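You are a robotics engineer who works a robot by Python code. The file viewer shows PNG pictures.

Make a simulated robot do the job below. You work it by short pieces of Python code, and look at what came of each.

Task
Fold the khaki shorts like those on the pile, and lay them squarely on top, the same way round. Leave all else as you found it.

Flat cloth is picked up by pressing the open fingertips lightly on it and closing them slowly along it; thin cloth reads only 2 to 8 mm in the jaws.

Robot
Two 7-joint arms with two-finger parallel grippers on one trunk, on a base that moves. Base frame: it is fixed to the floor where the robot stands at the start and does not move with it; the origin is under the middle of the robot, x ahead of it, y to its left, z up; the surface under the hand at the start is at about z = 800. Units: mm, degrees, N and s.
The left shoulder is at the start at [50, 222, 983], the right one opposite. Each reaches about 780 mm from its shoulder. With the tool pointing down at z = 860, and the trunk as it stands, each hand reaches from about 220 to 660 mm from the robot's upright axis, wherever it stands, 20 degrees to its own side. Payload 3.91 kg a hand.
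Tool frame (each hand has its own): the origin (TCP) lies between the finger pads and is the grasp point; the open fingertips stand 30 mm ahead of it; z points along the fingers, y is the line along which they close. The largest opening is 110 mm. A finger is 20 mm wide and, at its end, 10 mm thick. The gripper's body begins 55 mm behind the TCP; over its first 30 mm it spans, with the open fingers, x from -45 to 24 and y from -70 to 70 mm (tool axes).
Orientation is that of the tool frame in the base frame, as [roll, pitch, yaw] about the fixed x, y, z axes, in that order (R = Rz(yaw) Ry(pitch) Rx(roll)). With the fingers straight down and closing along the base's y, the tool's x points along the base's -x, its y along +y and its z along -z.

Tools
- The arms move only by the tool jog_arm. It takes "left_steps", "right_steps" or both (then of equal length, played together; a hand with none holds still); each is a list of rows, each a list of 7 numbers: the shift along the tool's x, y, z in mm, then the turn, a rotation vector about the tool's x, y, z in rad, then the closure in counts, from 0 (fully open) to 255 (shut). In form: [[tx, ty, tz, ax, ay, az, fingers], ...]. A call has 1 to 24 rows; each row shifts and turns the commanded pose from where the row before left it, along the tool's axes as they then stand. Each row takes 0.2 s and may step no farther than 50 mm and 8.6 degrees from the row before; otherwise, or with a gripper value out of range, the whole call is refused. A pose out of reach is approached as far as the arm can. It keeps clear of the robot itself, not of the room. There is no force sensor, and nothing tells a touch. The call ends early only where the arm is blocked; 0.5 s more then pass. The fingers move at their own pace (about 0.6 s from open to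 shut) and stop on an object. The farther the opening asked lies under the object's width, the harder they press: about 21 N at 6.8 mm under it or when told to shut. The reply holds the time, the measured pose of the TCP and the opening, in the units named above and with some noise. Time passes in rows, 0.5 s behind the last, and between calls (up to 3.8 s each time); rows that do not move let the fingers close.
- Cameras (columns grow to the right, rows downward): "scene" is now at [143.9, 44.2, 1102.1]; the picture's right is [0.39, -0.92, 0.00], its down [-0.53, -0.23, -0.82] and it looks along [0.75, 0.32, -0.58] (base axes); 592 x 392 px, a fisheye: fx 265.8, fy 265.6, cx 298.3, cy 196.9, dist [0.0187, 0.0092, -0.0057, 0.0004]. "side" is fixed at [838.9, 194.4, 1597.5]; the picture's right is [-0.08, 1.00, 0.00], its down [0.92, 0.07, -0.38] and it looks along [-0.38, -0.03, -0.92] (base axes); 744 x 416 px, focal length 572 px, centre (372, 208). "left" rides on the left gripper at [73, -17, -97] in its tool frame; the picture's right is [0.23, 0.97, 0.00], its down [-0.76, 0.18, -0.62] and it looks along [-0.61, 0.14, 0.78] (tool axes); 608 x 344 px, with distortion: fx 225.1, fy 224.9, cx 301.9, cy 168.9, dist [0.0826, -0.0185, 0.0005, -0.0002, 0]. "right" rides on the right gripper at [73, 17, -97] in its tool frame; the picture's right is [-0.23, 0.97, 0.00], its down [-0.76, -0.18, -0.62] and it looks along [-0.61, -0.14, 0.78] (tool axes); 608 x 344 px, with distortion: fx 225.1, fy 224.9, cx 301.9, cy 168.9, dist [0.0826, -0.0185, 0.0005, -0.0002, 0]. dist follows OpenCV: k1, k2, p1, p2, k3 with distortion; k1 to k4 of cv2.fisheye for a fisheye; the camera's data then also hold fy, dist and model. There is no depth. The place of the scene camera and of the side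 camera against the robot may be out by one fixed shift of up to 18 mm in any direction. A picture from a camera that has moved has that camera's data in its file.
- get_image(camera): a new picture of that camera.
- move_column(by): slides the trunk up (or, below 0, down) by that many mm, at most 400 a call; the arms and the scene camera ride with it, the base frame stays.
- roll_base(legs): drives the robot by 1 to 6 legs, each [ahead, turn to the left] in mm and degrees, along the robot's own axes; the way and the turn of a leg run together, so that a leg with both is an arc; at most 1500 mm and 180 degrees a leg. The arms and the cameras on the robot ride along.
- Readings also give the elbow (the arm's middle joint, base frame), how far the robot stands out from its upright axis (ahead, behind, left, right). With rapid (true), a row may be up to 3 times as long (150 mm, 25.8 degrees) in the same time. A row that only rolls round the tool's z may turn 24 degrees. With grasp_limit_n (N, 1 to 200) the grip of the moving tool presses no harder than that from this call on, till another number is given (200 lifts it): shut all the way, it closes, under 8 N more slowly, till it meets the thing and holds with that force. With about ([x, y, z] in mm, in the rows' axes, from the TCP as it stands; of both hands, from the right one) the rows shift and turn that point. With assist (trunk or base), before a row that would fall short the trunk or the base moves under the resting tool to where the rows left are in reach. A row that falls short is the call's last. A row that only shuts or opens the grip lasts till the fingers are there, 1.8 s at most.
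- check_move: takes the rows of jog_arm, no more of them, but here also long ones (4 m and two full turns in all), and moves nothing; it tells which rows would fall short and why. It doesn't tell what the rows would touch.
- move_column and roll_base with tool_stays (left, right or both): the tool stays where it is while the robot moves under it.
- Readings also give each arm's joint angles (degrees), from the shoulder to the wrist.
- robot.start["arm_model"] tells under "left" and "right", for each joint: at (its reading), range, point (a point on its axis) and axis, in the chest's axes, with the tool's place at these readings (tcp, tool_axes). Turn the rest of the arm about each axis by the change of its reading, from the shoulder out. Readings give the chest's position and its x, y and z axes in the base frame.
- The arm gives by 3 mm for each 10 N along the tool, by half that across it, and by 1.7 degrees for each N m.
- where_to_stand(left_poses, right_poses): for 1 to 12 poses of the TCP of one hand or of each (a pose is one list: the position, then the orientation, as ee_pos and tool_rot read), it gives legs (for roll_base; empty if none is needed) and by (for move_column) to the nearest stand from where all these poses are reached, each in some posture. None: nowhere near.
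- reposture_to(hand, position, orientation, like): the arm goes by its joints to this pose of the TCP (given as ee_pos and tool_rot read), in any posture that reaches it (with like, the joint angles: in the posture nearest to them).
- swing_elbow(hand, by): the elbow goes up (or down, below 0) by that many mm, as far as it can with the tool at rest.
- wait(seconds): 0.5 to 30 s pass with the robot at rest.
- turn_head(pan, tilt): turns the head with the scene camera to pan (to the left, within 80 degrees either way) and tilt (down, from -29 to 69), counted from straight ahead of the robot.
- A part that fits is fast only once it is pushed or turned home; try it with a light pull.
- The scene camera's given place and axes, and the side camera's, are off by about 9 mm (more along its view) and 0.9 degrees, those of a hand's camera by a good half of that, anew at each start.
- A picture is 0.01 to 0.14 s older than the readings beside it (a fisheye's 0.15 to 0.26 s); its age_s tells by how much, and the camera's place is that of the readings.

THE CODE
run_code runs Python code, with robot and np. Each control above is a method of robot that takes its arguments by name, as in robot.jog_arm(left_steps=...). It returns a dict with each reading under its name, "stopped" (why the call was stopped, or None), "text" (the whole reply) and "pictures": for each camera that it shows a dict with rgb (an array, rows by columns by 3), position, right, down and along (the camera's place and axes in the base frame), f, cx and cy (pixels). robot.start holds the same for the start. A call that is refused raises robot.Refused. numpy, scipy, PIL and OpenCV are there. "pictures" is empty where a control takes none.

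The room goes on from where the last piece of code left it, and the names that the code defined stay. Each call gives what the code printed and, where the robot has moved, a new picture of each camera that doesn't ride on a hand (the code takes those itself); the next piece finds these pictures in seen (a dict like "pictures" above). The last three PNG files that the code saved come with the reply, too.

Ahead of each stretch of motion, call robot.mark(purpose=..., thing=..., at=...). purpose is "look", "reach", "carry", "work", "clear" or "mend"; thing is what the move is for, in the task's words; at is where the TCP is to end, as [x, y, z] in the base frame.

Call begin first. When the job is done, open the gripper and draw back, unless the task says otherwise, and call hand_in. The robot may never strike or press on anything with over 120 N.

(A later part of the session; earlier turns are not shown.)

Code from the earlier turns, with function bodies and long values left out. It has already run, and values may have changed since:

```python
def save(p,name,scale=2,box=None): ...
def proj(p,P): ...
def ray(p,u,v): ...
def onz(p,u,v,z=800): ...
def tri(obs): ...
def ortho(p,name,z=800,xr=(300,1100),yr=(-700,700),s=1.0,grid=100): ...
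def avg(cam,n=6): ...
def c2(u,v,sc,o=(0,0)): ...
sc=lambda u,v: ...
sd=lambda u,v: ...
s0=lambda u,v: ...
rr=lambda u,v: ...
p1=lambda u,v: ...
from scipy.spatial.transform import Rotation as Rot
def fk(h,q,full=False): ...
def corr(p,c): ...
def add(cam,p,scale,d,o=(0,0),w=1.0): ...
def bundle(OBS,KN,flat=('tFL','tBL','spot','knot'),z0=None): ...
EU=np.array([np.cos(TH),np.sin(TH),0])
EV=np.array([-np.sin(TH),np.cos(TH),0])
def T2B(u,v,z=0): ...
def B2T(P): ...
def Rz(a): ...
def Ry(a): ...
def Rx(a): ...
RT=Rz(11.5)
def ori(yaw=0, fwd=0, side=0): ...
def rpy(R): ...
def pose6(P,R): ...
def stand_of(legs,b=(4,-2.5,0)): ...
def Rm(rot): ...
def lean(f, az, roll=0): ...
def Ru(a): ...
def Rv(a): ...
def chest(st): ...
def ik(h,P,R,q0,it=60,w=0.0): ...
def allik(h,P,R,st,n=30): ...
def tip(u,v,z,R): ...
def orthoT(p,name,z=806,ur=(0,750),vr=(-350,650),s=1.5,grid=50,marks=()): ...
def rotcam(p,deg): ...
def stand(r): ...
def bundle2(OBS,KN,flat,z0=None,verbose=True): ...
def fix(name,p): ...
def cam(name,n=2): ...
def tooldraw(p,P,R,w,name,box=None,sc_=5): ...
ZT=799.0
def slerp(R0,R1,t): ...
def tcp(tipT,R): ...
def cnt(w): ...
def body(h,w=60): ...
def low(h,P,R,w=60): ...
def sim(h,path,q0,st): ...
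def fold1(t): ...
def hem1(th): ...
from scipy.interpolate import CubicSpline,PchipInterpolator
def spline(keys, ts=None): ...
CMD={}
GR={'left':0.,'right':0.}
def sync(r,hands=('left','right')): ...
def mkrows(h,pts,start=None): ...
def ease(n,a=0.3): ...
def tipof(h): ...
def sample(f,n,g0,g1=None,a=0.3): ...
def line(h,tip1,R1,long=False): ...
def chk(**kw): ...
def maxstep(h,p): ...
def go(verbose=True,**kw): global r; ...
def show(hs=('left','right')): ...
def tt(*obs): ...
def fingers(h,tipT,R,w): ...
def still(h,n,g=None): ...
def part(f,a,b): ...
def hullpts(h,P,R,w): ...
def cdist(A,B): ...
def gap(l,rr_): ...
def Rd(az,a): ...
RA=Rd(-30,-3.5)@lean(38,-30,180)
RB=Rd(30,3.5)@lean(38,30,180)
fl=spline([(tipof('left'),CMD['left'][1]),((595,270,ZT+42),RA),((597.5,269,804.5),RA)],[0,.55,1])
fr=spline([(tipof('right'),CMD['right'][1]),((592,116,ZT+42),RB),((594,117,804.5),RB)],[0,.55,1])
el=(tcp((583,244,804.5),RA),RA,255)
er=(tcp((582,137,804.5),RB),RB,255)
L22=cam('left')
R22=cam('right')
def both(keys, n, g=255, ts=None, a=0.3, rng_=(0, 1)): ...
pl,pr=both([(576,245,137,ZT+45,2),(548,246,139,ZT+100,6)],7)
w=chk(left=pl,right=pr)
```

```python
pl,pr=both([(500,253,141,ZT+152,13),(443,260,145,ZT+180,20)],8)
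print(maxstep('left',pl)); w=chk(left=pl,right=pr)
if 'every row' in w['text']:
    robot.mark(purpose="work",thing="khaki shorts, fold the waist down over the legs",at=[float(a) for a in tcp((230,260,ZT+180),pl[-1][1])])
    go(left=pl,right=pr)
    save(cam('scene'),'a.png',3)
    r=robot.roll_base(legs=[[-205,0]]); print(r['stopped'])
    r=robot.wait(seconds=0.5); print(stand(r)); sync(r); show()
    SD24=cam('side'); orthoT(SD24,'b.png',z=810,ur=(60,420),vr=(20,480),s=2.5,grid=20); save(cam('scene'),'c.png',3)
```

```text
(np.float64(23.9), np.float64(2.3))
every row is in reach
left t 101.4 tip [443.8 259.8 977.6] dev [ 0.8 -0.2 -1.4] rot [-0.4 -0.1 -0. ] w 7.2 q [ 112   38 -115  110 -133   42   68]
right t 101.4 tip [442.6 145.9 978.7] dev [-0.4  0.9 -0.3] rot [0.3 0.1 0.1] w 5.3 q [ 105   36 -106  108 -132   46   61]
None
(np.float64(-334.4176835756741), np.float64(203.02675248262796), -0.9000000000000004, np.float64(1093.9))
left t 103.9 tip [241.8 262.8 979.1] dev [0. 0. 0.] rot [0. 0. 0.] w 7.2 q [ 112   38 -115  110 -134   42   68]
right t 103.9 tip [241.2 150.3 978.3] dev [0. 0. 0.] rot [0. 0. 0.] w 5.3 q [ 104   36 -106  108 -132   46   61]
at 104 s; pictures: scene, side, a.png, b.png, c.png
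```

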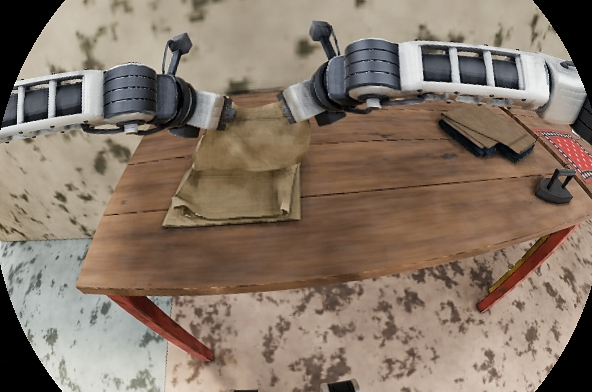

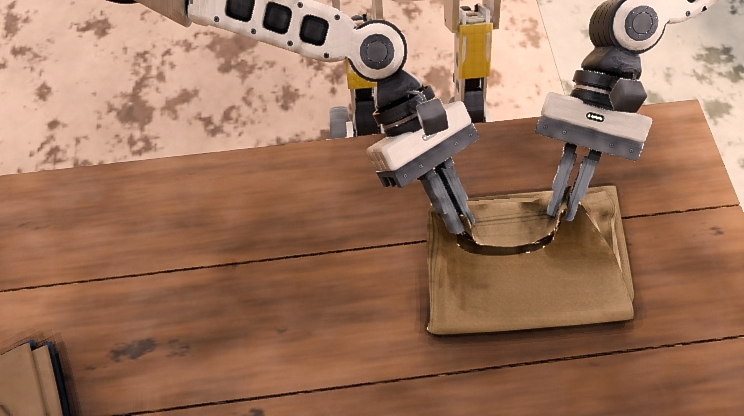

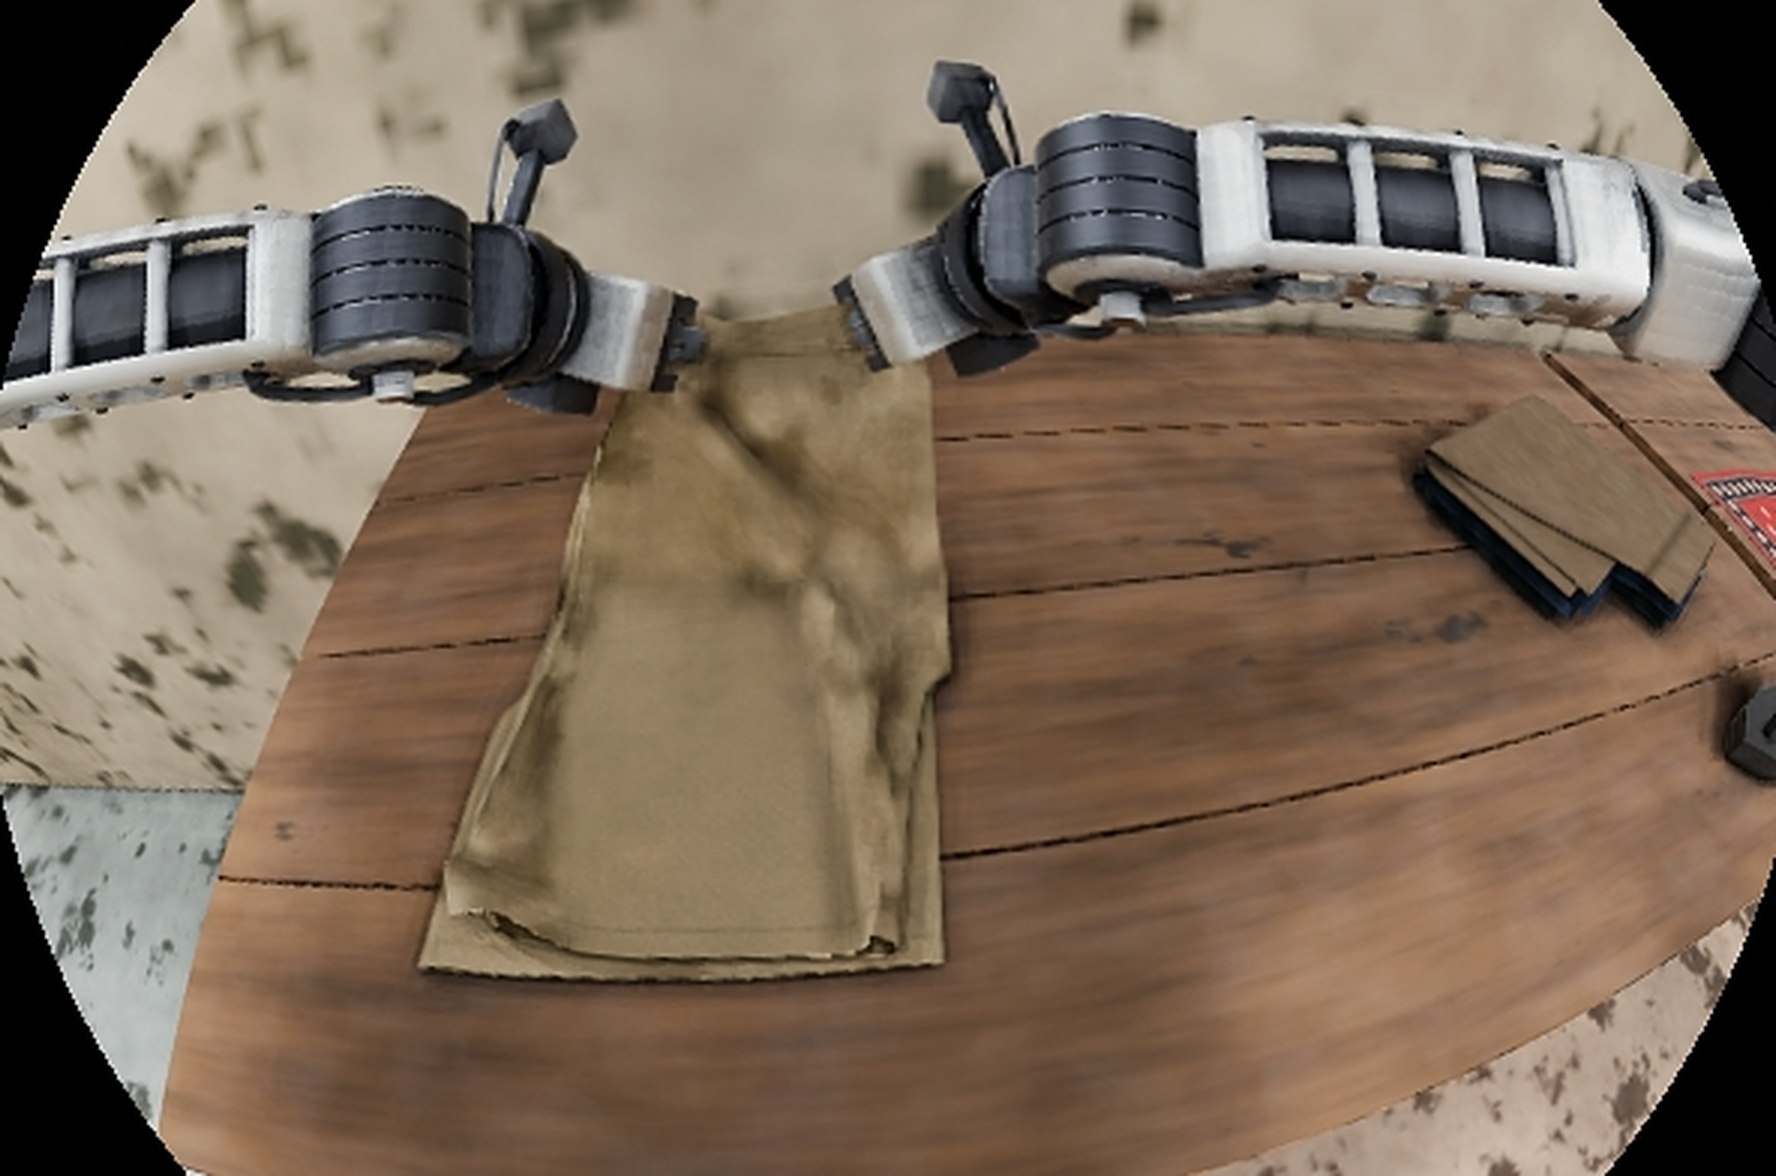

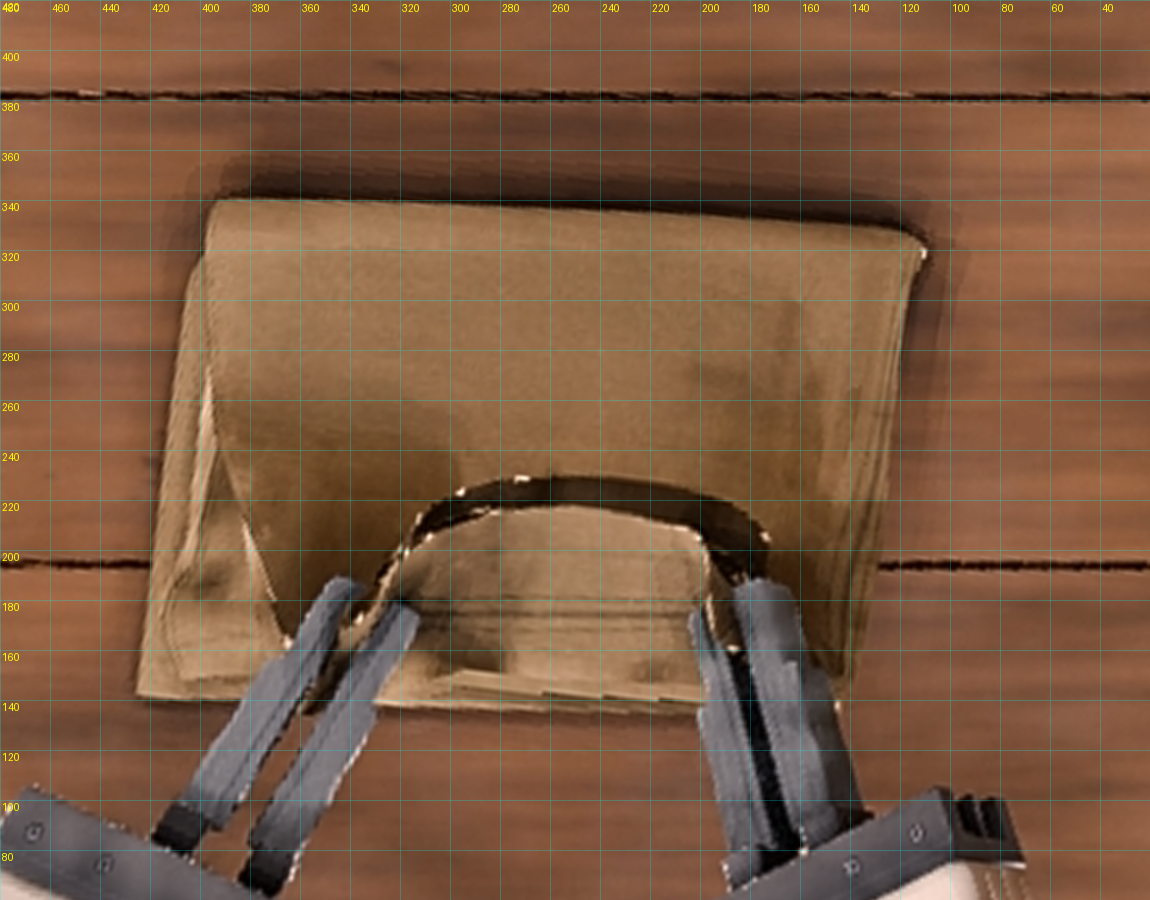

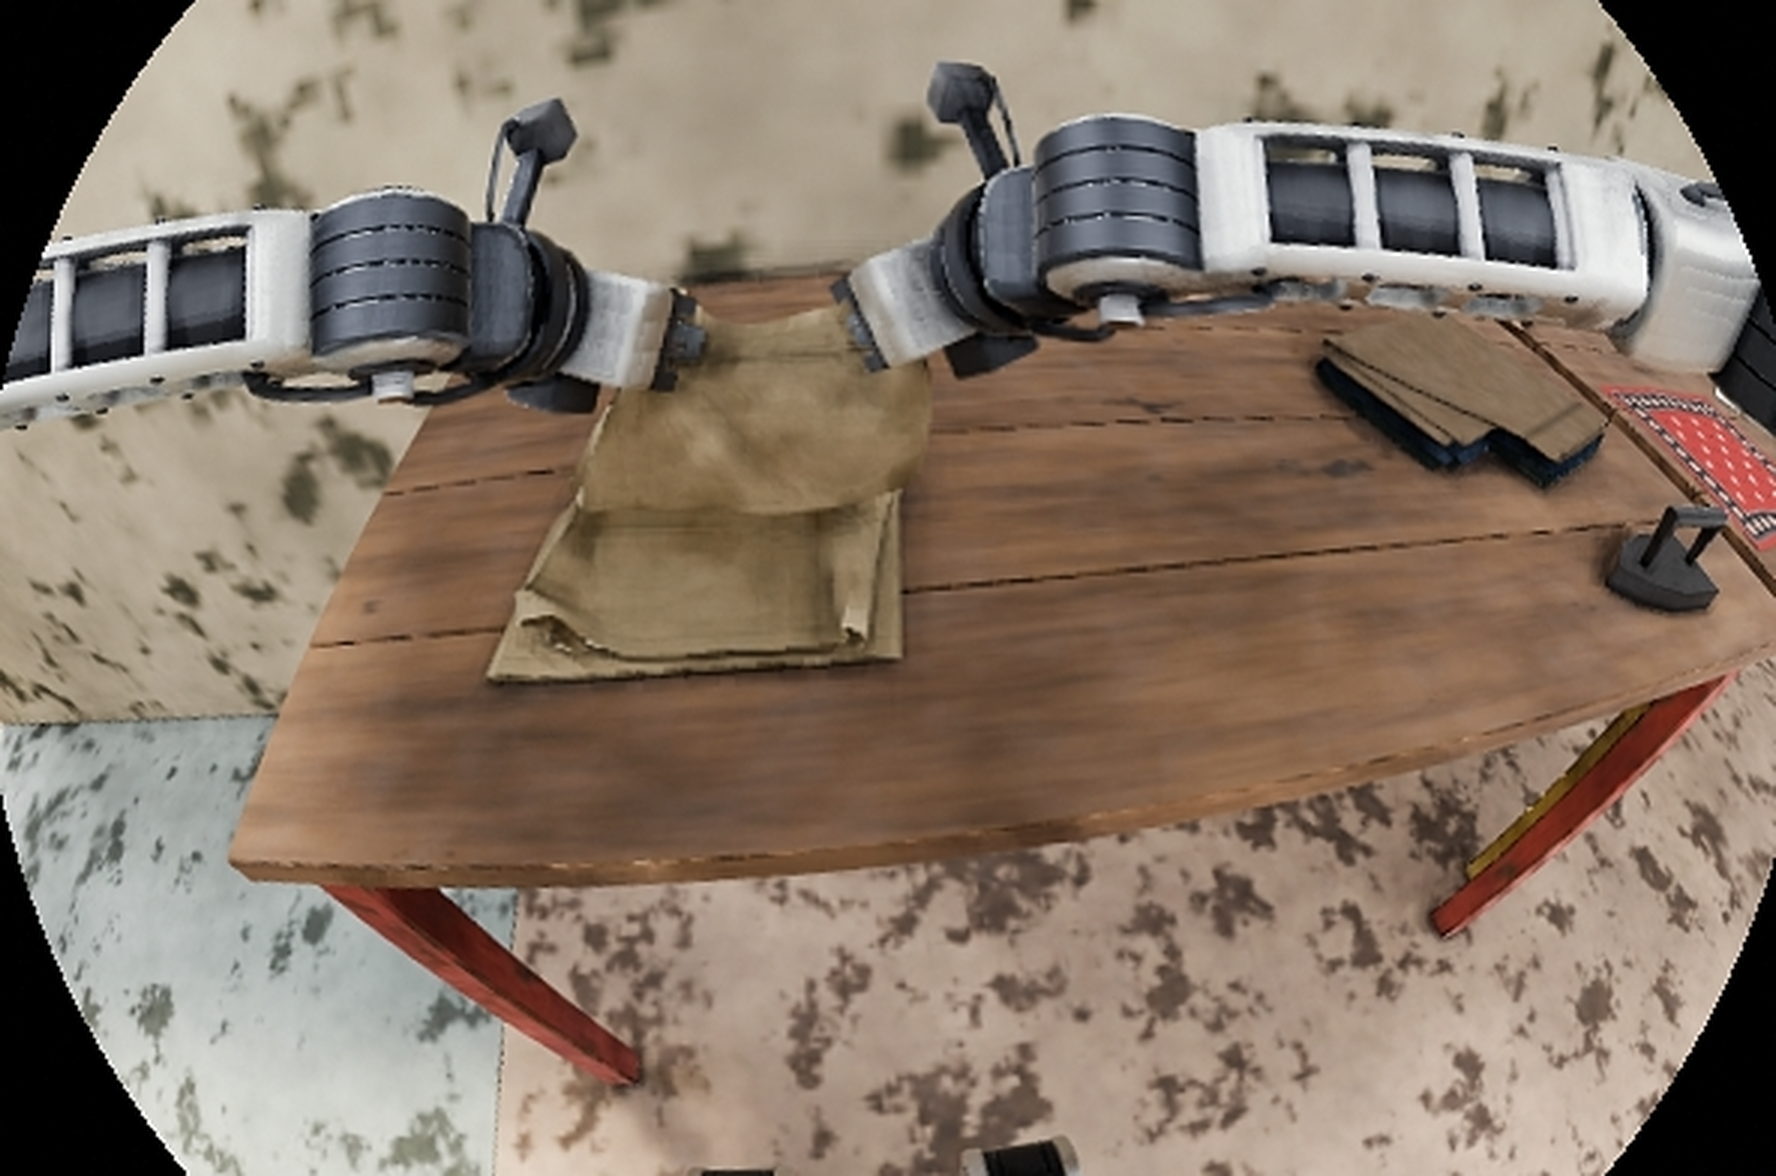

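```python
RA=Rv(20)@CMD['left'][1]; RB=Rv(20)@CMD['right'][1]
pl,pr=both([(182,271,157,ZT+125,33),(132,277,162,ZT+50,42)],9)
print(maxstep('left',pl),low('left',*pl[-1][:2])-ZT,low('right',*pr[-1][:2])-ZT)
ex=both([(182,271,157,ZT+125,33),(132,277,162,ZT+50,42),(55,279,164,ZT+50,36)],14)
w=chk(left=ex[0],right=ex[1])
if 'every row' in w['text']:
    robot.mark(purpose="work",thing="khaki shorts, fold the waist down over the legs",at=[float(a) for a in pl[-1][0]])
    go(left=pl,right=pr)
    SD25=cam('side'); orthoT(SD25,'a.png',z=815,ur=(0,380),vr=(20,480),s=2.5,grid=20); save(cam('left'),'b.png',2.5); save(cam('scene'),'c.png',3)
```

```text
(np.float64(27.8), np.float64(3.7)) 20.524045772527984 20.727645721192403
left hand would fall short: row 5, 6, 7, 8, 9 (row 5: joint 5 at its end (1 is at the shoulder); short by 14.0 mm and 2.0 degrees; another posture of the arm reaches the last pose; with assist the robot looks for a place from which the rows are in reach)
right hand would fall short: row 5, 6, 7, 8, 9 (row 5: joint 5 at its end (1 is at the shoulder); short by 12.0 mm and 2.0 degrees; another posture of the arm reaches the last pose; with assist the robot looks for a place from which the rows are in reach)
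at 104 s; pictures: scene, side
```

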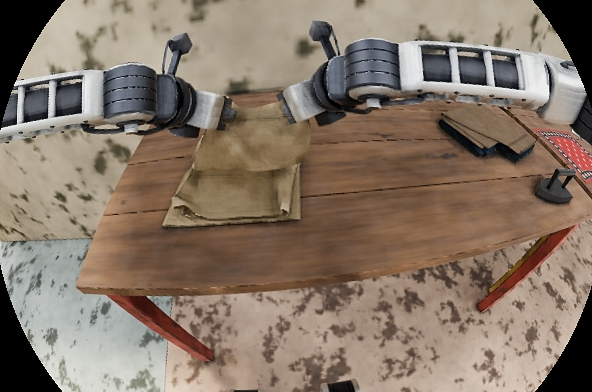

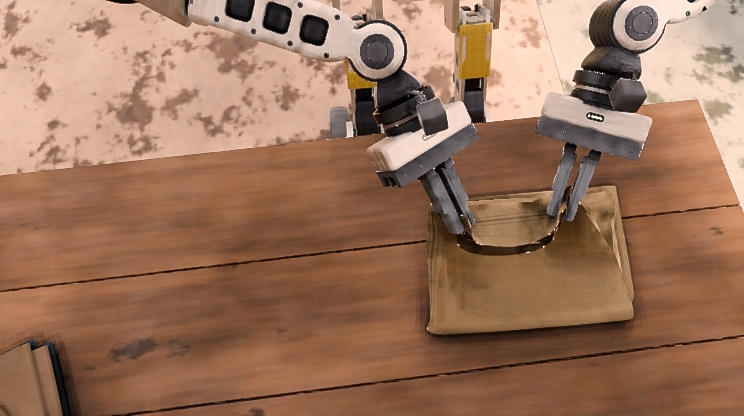

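```python
print(B2T(r['left_elbow']),B2T(r['right_elbow']))
for a1,a2,a3 in((24,36,34),(22,32,30),(20,28,28),(20,24,24)):
    ex=both([(182,271,157,ZT+125,a1),(132,277,162,ZT+50,a2),(55,279,164,ZT+50,a3)],14); print(a1,a2,a3); w=chk(left=ex[0],right=ex[1])
ex=both([(182,271,157,ZT+125,33),(132,277,162,ZT+50,42),(55,279,164,ZT+50,36)],8)
ST=stand(r)
sim('left',[(a,b) for a,b,g in ex[0]],r['left_joint angles'],ST);
o=allik('left',*ex[0][4][:2],ST,40)
for a in o[:8]: print(round(a[0]),a[1].round(),a[2].round())
```

```text
[ -50.7  587.4 1177.1] [ -45.5 -183.  1151.3]
24 36 34
left hand would fall short: row 6, 7, 8, 9, 10 (row 6: joint 5 at its end (1 is at the shoulder); short by 5.0 mm and 1.0 degrees; another posture of the arm reaches the last pose; with assist the robot looks for a place from which the rows are in reach)
right hand would fall short: row 7, 8, 9, 10 (row 7: joint 5 at its end (1 is at the shoulder); short by 31.0 mm and 4.0 degrees; another posture of the arm reaches the last pose; with assist the robot looks for a place from which the rows are in reach)
22 32 30
left hand would fall short: row 7, 8, 9, 10 (row 7: joint 5 at its end (1 is at the shoulder); short by 24.0 mm and 3.0 degrees; another posture of the arm reaches the last pose; with assist the robot looks for a place from which the rows are in reach)
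right hand would fall short: row 7, 8, 9, 10 (row 7: joint 5 at its end (1 is at the shoulder); short by 19.0 mm and 2.0 degrees; another posture of the arm reaches the last pose; with assist the robot looks for a place from which the rows are in reach)
20 28 28
left hand would fall short: row 7, 8, 9, 10, 11 (row 7: joint 5 at its end (1 is at the shoulder); short by 7.0 mm and 1.0 degrees; another posture of the arm reaches the last pose; with assist the robot looks for a place from which the rows are in reach)
right hand would fall short: row 7, 8, 9, 10 (row 7: joint 5 at its end (1 is at the shoulder); short by 5.0 mm and 0.0 degrees; another posture of the arm reaches the last pose; with assist the robot looks for a place from which the rows are in reach)
20 24 24
left hand would fall short: row 8, 9, 10, 11 (row 8: joint 5 at its end (1 is at the shoulder); short by 23.0 mm and 1.0 degrees; another posture of the arm reaches the last pose; with assist the robot looks for a place from which the rows are in reach)
right hand would fall short: row 8, 9, 10, 11 (row 8: joint 5 at its end (1 is at the shoulder); short by 19.0 mm and 1.0 degrees; another posture of the arm reaches the last pose; with assist the robot looks for a place from which the rows are in reach)
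0 [ 110   40 -115  114 -141   44   72] err 0 elbow [ -49.  597. 1169.] tip [231. 264. 972.] low 176
1 [ 105   42 -115  121 -155   49   79] err 0 elbow [ -51.  608. 1146.] tip [210. 267. 955.] low 152
2 [  36   45  -48  127 -162   59   34] err 38 elbow [-138.  621.  922.] tip [182. 271. 924.] low 110
3 [  -6  -21   -2  127 -162   56  -53] err 9 elbow [-293.  317.  816.] tip [158. 274. 882.] low 59
4 [ -16  -19   -5  127 -159   45  -57] err 0 elbow [-342.  326.  819.] tip [132. 277. 849.] low 21
5 [ -24  -19   -7  132 -158   44  -58] err 0 elbow [-379.  328.  829.] tip [ 97. 278. 841.] low 15
6 [ -30  -20   -8  138 -161   47  -57] err 0 elbow [-403.  320.  842.] tip [ 69. 279. 846.] low 24
7 [ -32  -21   -9  141 -162   49  -57] err 1 elbow [-414.  317.  849.] tip [ 55. 279. 849.] low 30
17 [  65.   47. -108.  127.  -30.  -65.  -95.] [243. 428. -97.]
17 [  27.   46.  -67.  127.  -28.  -52. -122.] [ 157.  424. -191.]
17 [  15.   41.  -52.  127.  -24.  -48. -134.] [ 122.  405. -225.]
15 [   1.   29.  -36.  127.  -16.  -42. -157.] [  71.  357. -265.]
13 [  76.   44. -121.  127.  151.   69.   94.] [267. 416. -65.]
13 [  88.   37. -134.  127.  -27.  -75.  -76.] [296. 390. -24.]
12 [  82.   40. -128.  127.  152.   72.   99.] [283. 404. -44.]
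11 [  87.   38. -133.  127.  153.   74.  103.] [293. 393. -28.]
at 104 s; pictures: scene, side
```

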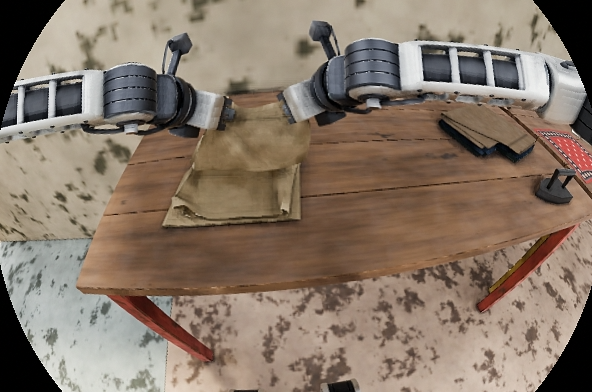

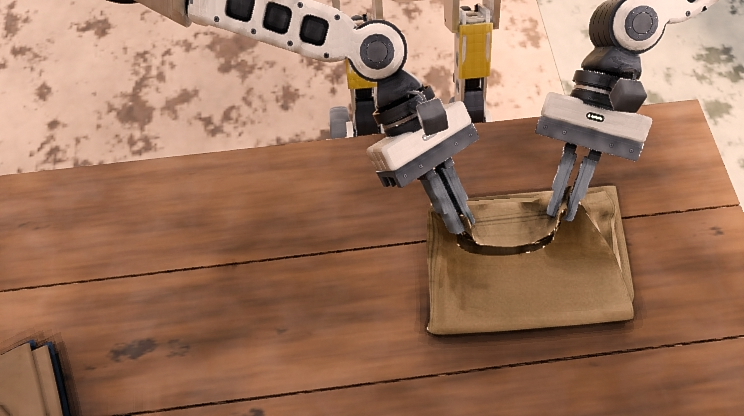

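```python
def simq(h,path,q0,sts):
    q=np.array(q0,float); out=[]
    for (P,R),st in zip(path,sts):
        c,C=chest(st); q,e=ik(h,C.T@(P-c),C.T@R,q); out.append((q.copy(),e,B2T(c+C@fk(h,q,True)[2][3])))
    return out
for zc in(980,950,920,890):
  for a in ((33,42,36),(28,36,30)):
    ex=both([(182,271,157,ZT+125,a[0]),(132,277,162,ZT+50,a[1]),(55,279,164,ZT+50,a[2])],16)
    path=[CMD['left']]*8+[(p,R) for p,R,g in ex[0]]
    sts=[(ST[0],ST[1],ST[2],z) for z in np.linspace(ST[3],zc,8)]+[(ST[0],ST[1],ST[2],zc)]*16
    o=simq('left',path,r['left_joint angles'],sts); Q=np.array([x[0] for x in o])
    print(zc,a,'q5min',Q[:,4].min().round(),'q4max',Q[:,3].max().round(),'q1max',Q[:,0].max().round(),'err',round(max(x[1] for x in o)),'elb',o[7][2].round(),o[-1][2].round(),Q[-1].round())
```

```text
980 (33, 42, 36) q5min -162.0 q4max 142.0 q1max 127.0 err 64 elb [ -74.  586. 1122.] [-310.  316.  704.] [ -10.  -21.   -6.  142. -162.   68.  -48.]
980 (28, 36, 30) q5min -162.0 q4max 142.0 q1max 138.0 err 56 elb [ -74.  586. 1122.] [ -76.  510. 1180.] [ 138.   20. -144.  142. -162.   56.  124.]
950 (33, 42, 36) q5min -162.0 q4max 142.0 q1max 144.0 err 65 elb [ -80.  583. 1103.] [ -95.  487. 1175.] [ 144.   15. -145.  142. -162.   58.  128.]
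950 (28, 36, 30) q5min -162.0 q4max 142.0 q1max 130.0 err 56 elb [ -80.  583. 1103.] [-92. 489. 728.] [  37.   15.  -33.  142. -162.  107.   18.]
920 (33, 42, 36) q5min -162.0 q4max 142.0 q1max 133.0 err 64 elb [ -85.  579. 1083.] [-66. 493. 725.] [  45.   16.  -36.  142. -162.  108.   22.]
920 (28, 36, 30) q5min -162.0 q4max 142.0 q1max 166.0 err 57 elb [ -85.  579. 1083.] [-192.  482. 1199.] [ 166.   14. -145.  142. -147.   31.  126.]
890 (33, 42, 36) q5min -162.0 q4max 142.0 q1max 168.0 err 60 elb [ -88.  574. 1062.] [-203.  482. 1172.] [ 168.   14. -145.  142. -145.   32.  125.]
890 (28, 36, 30) q5min -153.0 q4max 142.0 q1max 168.0 err 46 elb [ -88.  574. 1062.] [-205.  517. 1163.] [ 168.   21. -145.  142. -133.   29.  111.]
at 104 s; pictures: none, as the robot has not moved
```

```python
def flip(h,rho,tau):
    return Rv(-rho)@(Rd(-30,-tau)@RA if h=='left' else Rd(30,tau)@RB)
def both2(keys,n,ts=None,a=0.3):
    out=[]
    K=np.array(keys,float); ts=np.linspace(0,1,len(K)) if ts is None else ts
    cs=CubicSpline(ts,K,bc_type='natural')
    for h,j in(('left',1),('right',2)):
        pts=[]
        for t in ease(n,a):
            k=cs(t); R=flip(h,k[4],k[5]); pts.append((tcp((k[0]+(2 if j==1 else -2)*t,k[j],k[3]),R),R,255))
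        out.append(pts)
    return out
k0=(241.5,262.8,150.3,978.7,20,0)
for keys in ([k0,(205,267,155,ZT+150,50,55),(160,273,160,ZT+105,95,95),(115,277,163,ZT+52,140,112)],
             [k0,(205,267,155,ZT+150,45,55),(160,273,160,ZT+105,80,95),(115,277,163,ZT+52,120,120)],
             [k0,(205,267,155,ZT+150,55,60),(160,273,160,ZT+105,110,100),(115,277,163,ZT+52,160,110)]):
    pl,pr=both2(keys,22); print(keys[-1],maxstep('left',pl),(RT.T@pl[-1][1]).round(2).T.tolist())
    w=chk(left=pl,right=pr); print('low',[round(low('left',*p[:2],20)-ZT) for p in pl[::3]],'gap',[gap(a,b) for a,b in zip(pl[::3],pr[::3])])
    o=simq('left',[p[:2] for p in pl],r['left_joint angles'],[ST]*22)
    for x in o[::3]: print('   ',x[0].round(),round(x[1]),x[2].round())
```

```text
(115, 277, 163, 851.0, 140, 112) (np.float64(11.3), np.float64(8.5)) [[-0.56, 0.09, 0.82], [-0.75, 0.38, -0.55], [-0.36, -0.92, -0.14]]
every row is in reach
low [185, 168, 128, 80, 45, 26, 17, 9] gap [np.float64(46.0), np.float64(89.0), np.float64(171.0), np.float64(238.0), np.float64(263.0), np.float64(235.0), np.float64(221.0), np.float64(216.0)]
    [ 111.   39. -115.  111. -135.   40.   68.] 0 [ -50.  596. 1174.]
    [ 105.   47. -112.  112. -141.   26.   71.] 0 [ -66.  626. 1142.]
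    [  90.   54. -106.  106. -148.   -4.   72.] 0 [ -88.  652. 1088.]
    [  78.   50. -105.   88. -153.  -42.   67.] 0 [ -77.  637. 1046.]
    [  73.   39. -105.   65. -162.  -72.   60.] 0 [ -48.  595. 1017.]
    [  78.   32. -118.   55. -162.  -86.   42.] 0 [ -24.  561. 1028.]
    [  83.   30. -128.   57. -162.  -85.   25.] 0 [ -17.  556. 1049.]
    [  86.   30. -133.   61. -162.  -82.   17.] 0 [ -16.  557. 1062.]
(115, 277, 163, 851.0, 120, 120) (np.float64(11.6), np.float64(8.4)) [[-0.17, 0.05, 0.98], [-0.86, 0.48, -0.17], [-0.48, -0.87, -0.04]]
every row is in reach
low [185, 169, 130, 85, 40, 18, 9, 5] gap [np.float64(47.0), np.float64(90.0), np.float64(171.0), np.float64(237.0), np.float64(264.0), np.float64(229.0), np.float64(206.0), np.float64(196.0)]
    [ 111.   39. -115.  111. -134.   40.   68.] 0 [ -50.  596. 1174.]
    [ 106.   47. -113.  111. -138.   26.   70.] 0 [ -66.  625. 1145.]
    [  97.   53. -114.  105. -139.   -6.   69.] 0 [ -83.  647. 1109.]
    [  88.   49. -117.   89. -143.  -43.   69.] 0 [ -69.  633. 1076.]
    [  79.   39. -117.   68. -150.  -72.   67.] 0 [ -42.  594. 1039.]
    [  75.   29. -117.   50. -159.  -91.   59.] 0 [ -23.  551. 1014.]
    [  76.   24. -124.   44. -162.  -98.   48.] 0 [ -12.  527. 1016.]
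    [  78.   23. -129.   44. -162.  -99.   42.] 0 [  -7.  520. 1025.]
(115, 277, 163, 851.0, 160, 110) (np.float64(10.9), np.float64(9.3)) [[-0.82, 0.1, 0.57], [-0.5, 0.35, -0.79], [-0.28, -0.93, -0.24]]
every row is in reach
low [185, 166, 123, 74, 47, 36, 16, 8] gap [np.float64(47.0), np.float64(94.0), np.float64(181.0), np.float64(251.0), np.float64(251.0), np.float64(228.0), np.float64(222.0), np.float64(221.0)]
    [ 111.   39. -115.  111. -135.   40.   68.] 0 [ -50.  596. 1173.]
    [ 104.   48. -112.  111. -141.   24.   71.] 0 [ -68.  628. 1138.]
    [  87.   54. -105.  103. -149.   -9.   71.] 0 [ -88.  652. 1080.]
    [  76.   47. -104.   81. -155.  -51.   65.] 0 [ -68.  625. 1038.]
    [  76.   35. -109.   58. -162.  -81.   52.] 0 [ -32.  574. 1025.]
    [  83.   31. -125.   56. -162.  -85.   26.] 0 [ -17.  558. 1052.]
    [  89.   32. -133.   66. -162.  -77.    6.] 0 [ -20.  568. 1078.]
    [  92.   34. -136.   71. -162.  -71.   -4.] 0 [ -23.  575. 1088.]
at 104 s; pictures: scene, side
```

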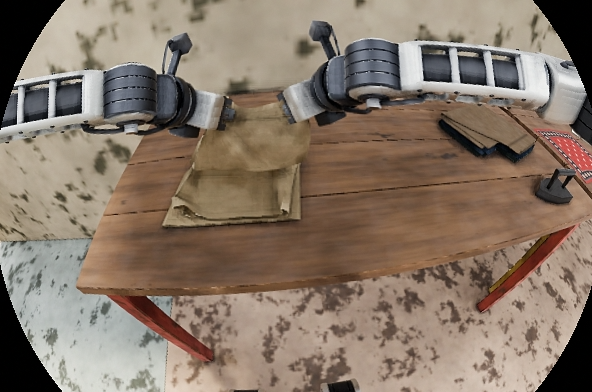

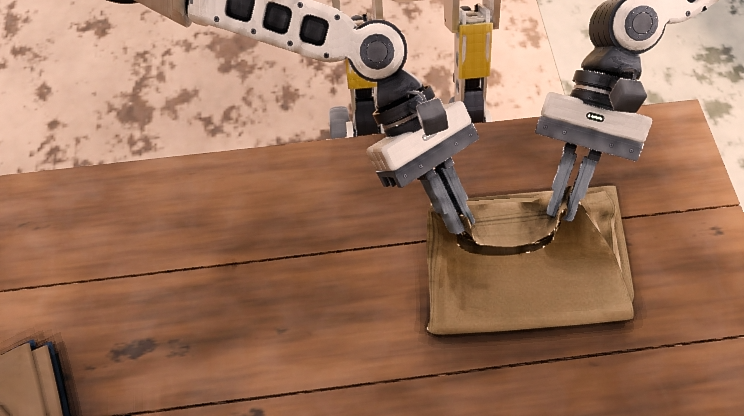

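```python
def zx(z,x,h='left'):
    z=np.array(z,float); x=np.array(x,float)
    if h=='right': z=z*[1,-1,1]; x=x*[1,-1,1]
    z/=np.linalg.norm(z); x=x-z*(x@z); x/=np.linalg.norm(x); return RT@np.c_[x,np.cross(z,x),z]
print((RT.T@CMD['left'][1]).T.round(2).tolist())
from scipy.spatial.transform import RotationSpline
def spline2(keys,ts=None):
    ts=np.linspace(0,1,len(keys)) if ts is None else np.array(ts,float)
    a=CubicSpline(ts,np.array([k[0] for k in keys],float),bc_type='natural')
    Q=Rot.from_matrix([k[1] for k in keys]).as_quat()
    for i in range(1,len(Q)):
        if Q[i]@Q[i-1]<0: Q[i]*=-1
    b=CubicSpline(ts,Q,bc_type='natural')
    return lambda t:(a(t),Rot.from_quat(b(t)).as_matrix())
KZ=[((205,267,155,ZT+150),(0.5,-0.58,-0.64),(0.45,-0.45,0.77)),((160,273,160,ZT+108),(0.18,-0.83,-0.52),(-0.15,-0.55,0.82)),((116,277,163,ZT+58),(-0.02,-0.92,-0.38),(-0.72,-0.25,0.65))]
F={}
for h,j in(('left',1),('right',2)):
    F[h]=spline2([(tipof(h),CMD[h][1])]+[((k[0][0]+(2 if j==1 else -2),k[0][j],k[0][3]),zx(k[1],k[2],h)) for k in KZ])
pl=sample(F['left'],17,255); pr=sample(F['right'],17,255)
print(maxstep('left',pl),maxstep('right',pr)); w=chk(left=pl,right=pr)
print('low',[round(low('left',*p[:2],20)-ZT) for p in pl[::2]],'gap',[gap(a,b) for a,b in zip(pl[::2],pr[::2])])
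for h,p in(('left',pl),('right',pr)):
    o=simq(h,[a[:2] for a in p],r[h+'_joint angles'],[ST]*22)
    for x in o[::2]: print('   ',x[0].round(),round(x[1]),x[2].round())
```

```text
[[0.45, -0.35, 0.82], [-0.49, -0.86, -0.11], [0.75, -0.36, -0.56]]
(np.float64(15.5), np.float64(11.0)) (np.float64(15.4), np.float64(11.0))
every row is in reach
low [187, 185, 179, 161, 134, 103, 71, 45, 33] gap [np.float64(43.0), np.float64(53.0), np.float64(74.0), np.float64(112.0), np.float64(166.0), np.float64(198.0), np.float64(219.0), np.float64(219.0), np.float64(220.0)]
    [ 112.   38. -116.  110. -132.   41.   67.] 0 [ -49.  592. 1179.]
    [ 114.   40. -117.  110. -125.   36.   61.] 0 [ -54.  597. 1182.]
    [ 116.   41. -121.  109. -110.   28.   46.] 0 [ -62.  604. 1187.]
    [ 114.   45. -124.  107.  -82.   19.    8.] 0 [ -70.  619. 1176.]
    [  95.   52. -105.  103.  -59.   28.  -43.] 0 [ -81.  645. 1107.]
    [ 80.  54. -91.  98. -47.  38. -80.] 0 [ -89.  650. 1060.]
    [  70.   54.  -84.   95.  -42.   44. -107.] 0 [ -97.  650. 1029.]
    [  63.   53.  -80.   93.  -39.   48. -123.] 0 [-103.  649. 1010.]
    [  61.   53.  -78.   92.  -38.   50. -131.] 0 [-105.  647. 1002.]
    [ 104.   37. -106.  108. -131.   45.   60.] 0 [ -47. -186. 1150.]
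    [ 105.   38. -107.  108. -124.   42.   55.] 0 [ -51. -191. 1152.]
    [ 106.   40. -108.  107. -112.   35.   43.] 0 [ -57. -200. 1153.]
    [ 104.   43. -111.  106.  -92.   27.   14.] 0 [ -66. -213. 1144.]
    [  92.   47. -100.  102.  -67.   29.  -35.] 0 [ -74. -228. 1097.]
    [ 77.  48. -88.  98. -54.  38. -73.] 0 [ -82. -230. 1047.]
    [  67.   47.  -80.   95.  -49.   43. -100.] 0 [ -91. -228. 1013.]
    [  61.   47.  -76.   93.  -47.   46. -116.] 0 [ -98. -226.  992.]
    [  58.   46.  -74.   92.  -46.   48. -124.] 0 [-101. -224.  982.]
at 104 s; pictures: scene, side
```

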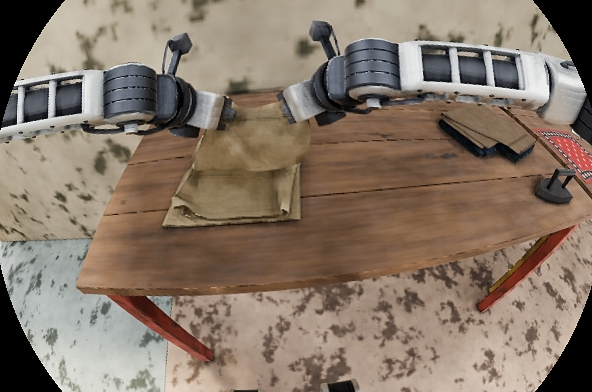

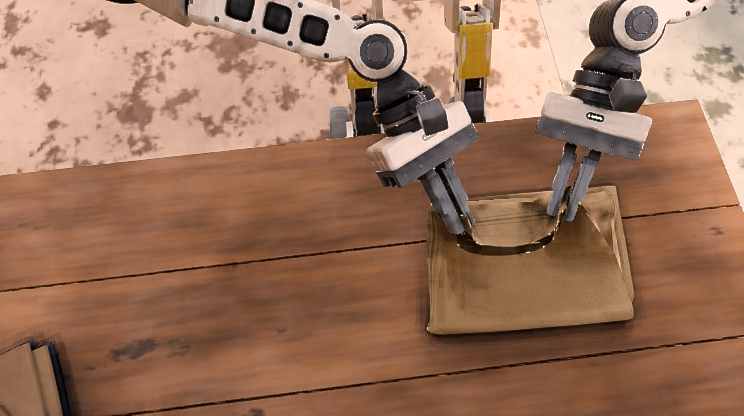

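```python
KZ[-1]=((116,279,161,ZT+58),)+KZ[-1][1:]
for h,j in(('left',1),('right',2)):
    F[h]=spline2([(tipof(h),CMD[h][1])]+[((k[0][0]+(2 if j==1 else -2),k[0][j],k[0][3]),zx(k[1],k[2],h)) for k in KZ],[0,.27,.6,1])
pl=sample(F['left'],22,255,a=0.2); pr=sample(F['right'],22,255,a=0.2)
print(maxstep('left',pl),maxstep('right',pr)); w=chk(left=pl,right=pr)
if 'every row' in w['text'] and maxstep('left',pl)[1]<8.5:
    robot.mark(purpose="work",thing="khaki shorts, fold the waist down over the legs",at=[float(a) for a in pl[-1][0]])
    go(left=pl,right=pr)
    SD25=cam('side'); orthoT(SD25,'a.png',z=815,ur=(0,380),vr=(20,480),s=2.5,grid=20); save(cam('left'),'b.png',2.5); save(cam('scene'),'c.png',3)
```

```text
(np.float64(10.0), np.float64(7.8)) (np.float64(9.7), np.float64(7.8))
every row is in reach
left t 108.7 tip [117.1 278.2 858. ] dev [-0.9 -0.8  1. ] rot [-0.2 -0.1  0.3] w 7.3 q [  59   53  -76   92  -40   50 -130]
right t 108.7 tip [114.1 159.6 857.9] dev [ 0.1 -1.4  0.9] rot [ 0.1 -0.   0.1] w 5.0 q [  57   46  -72   92  -47   50 -124]
at 109 s; pictures: scene, side, a.png, b.png, c.png
```

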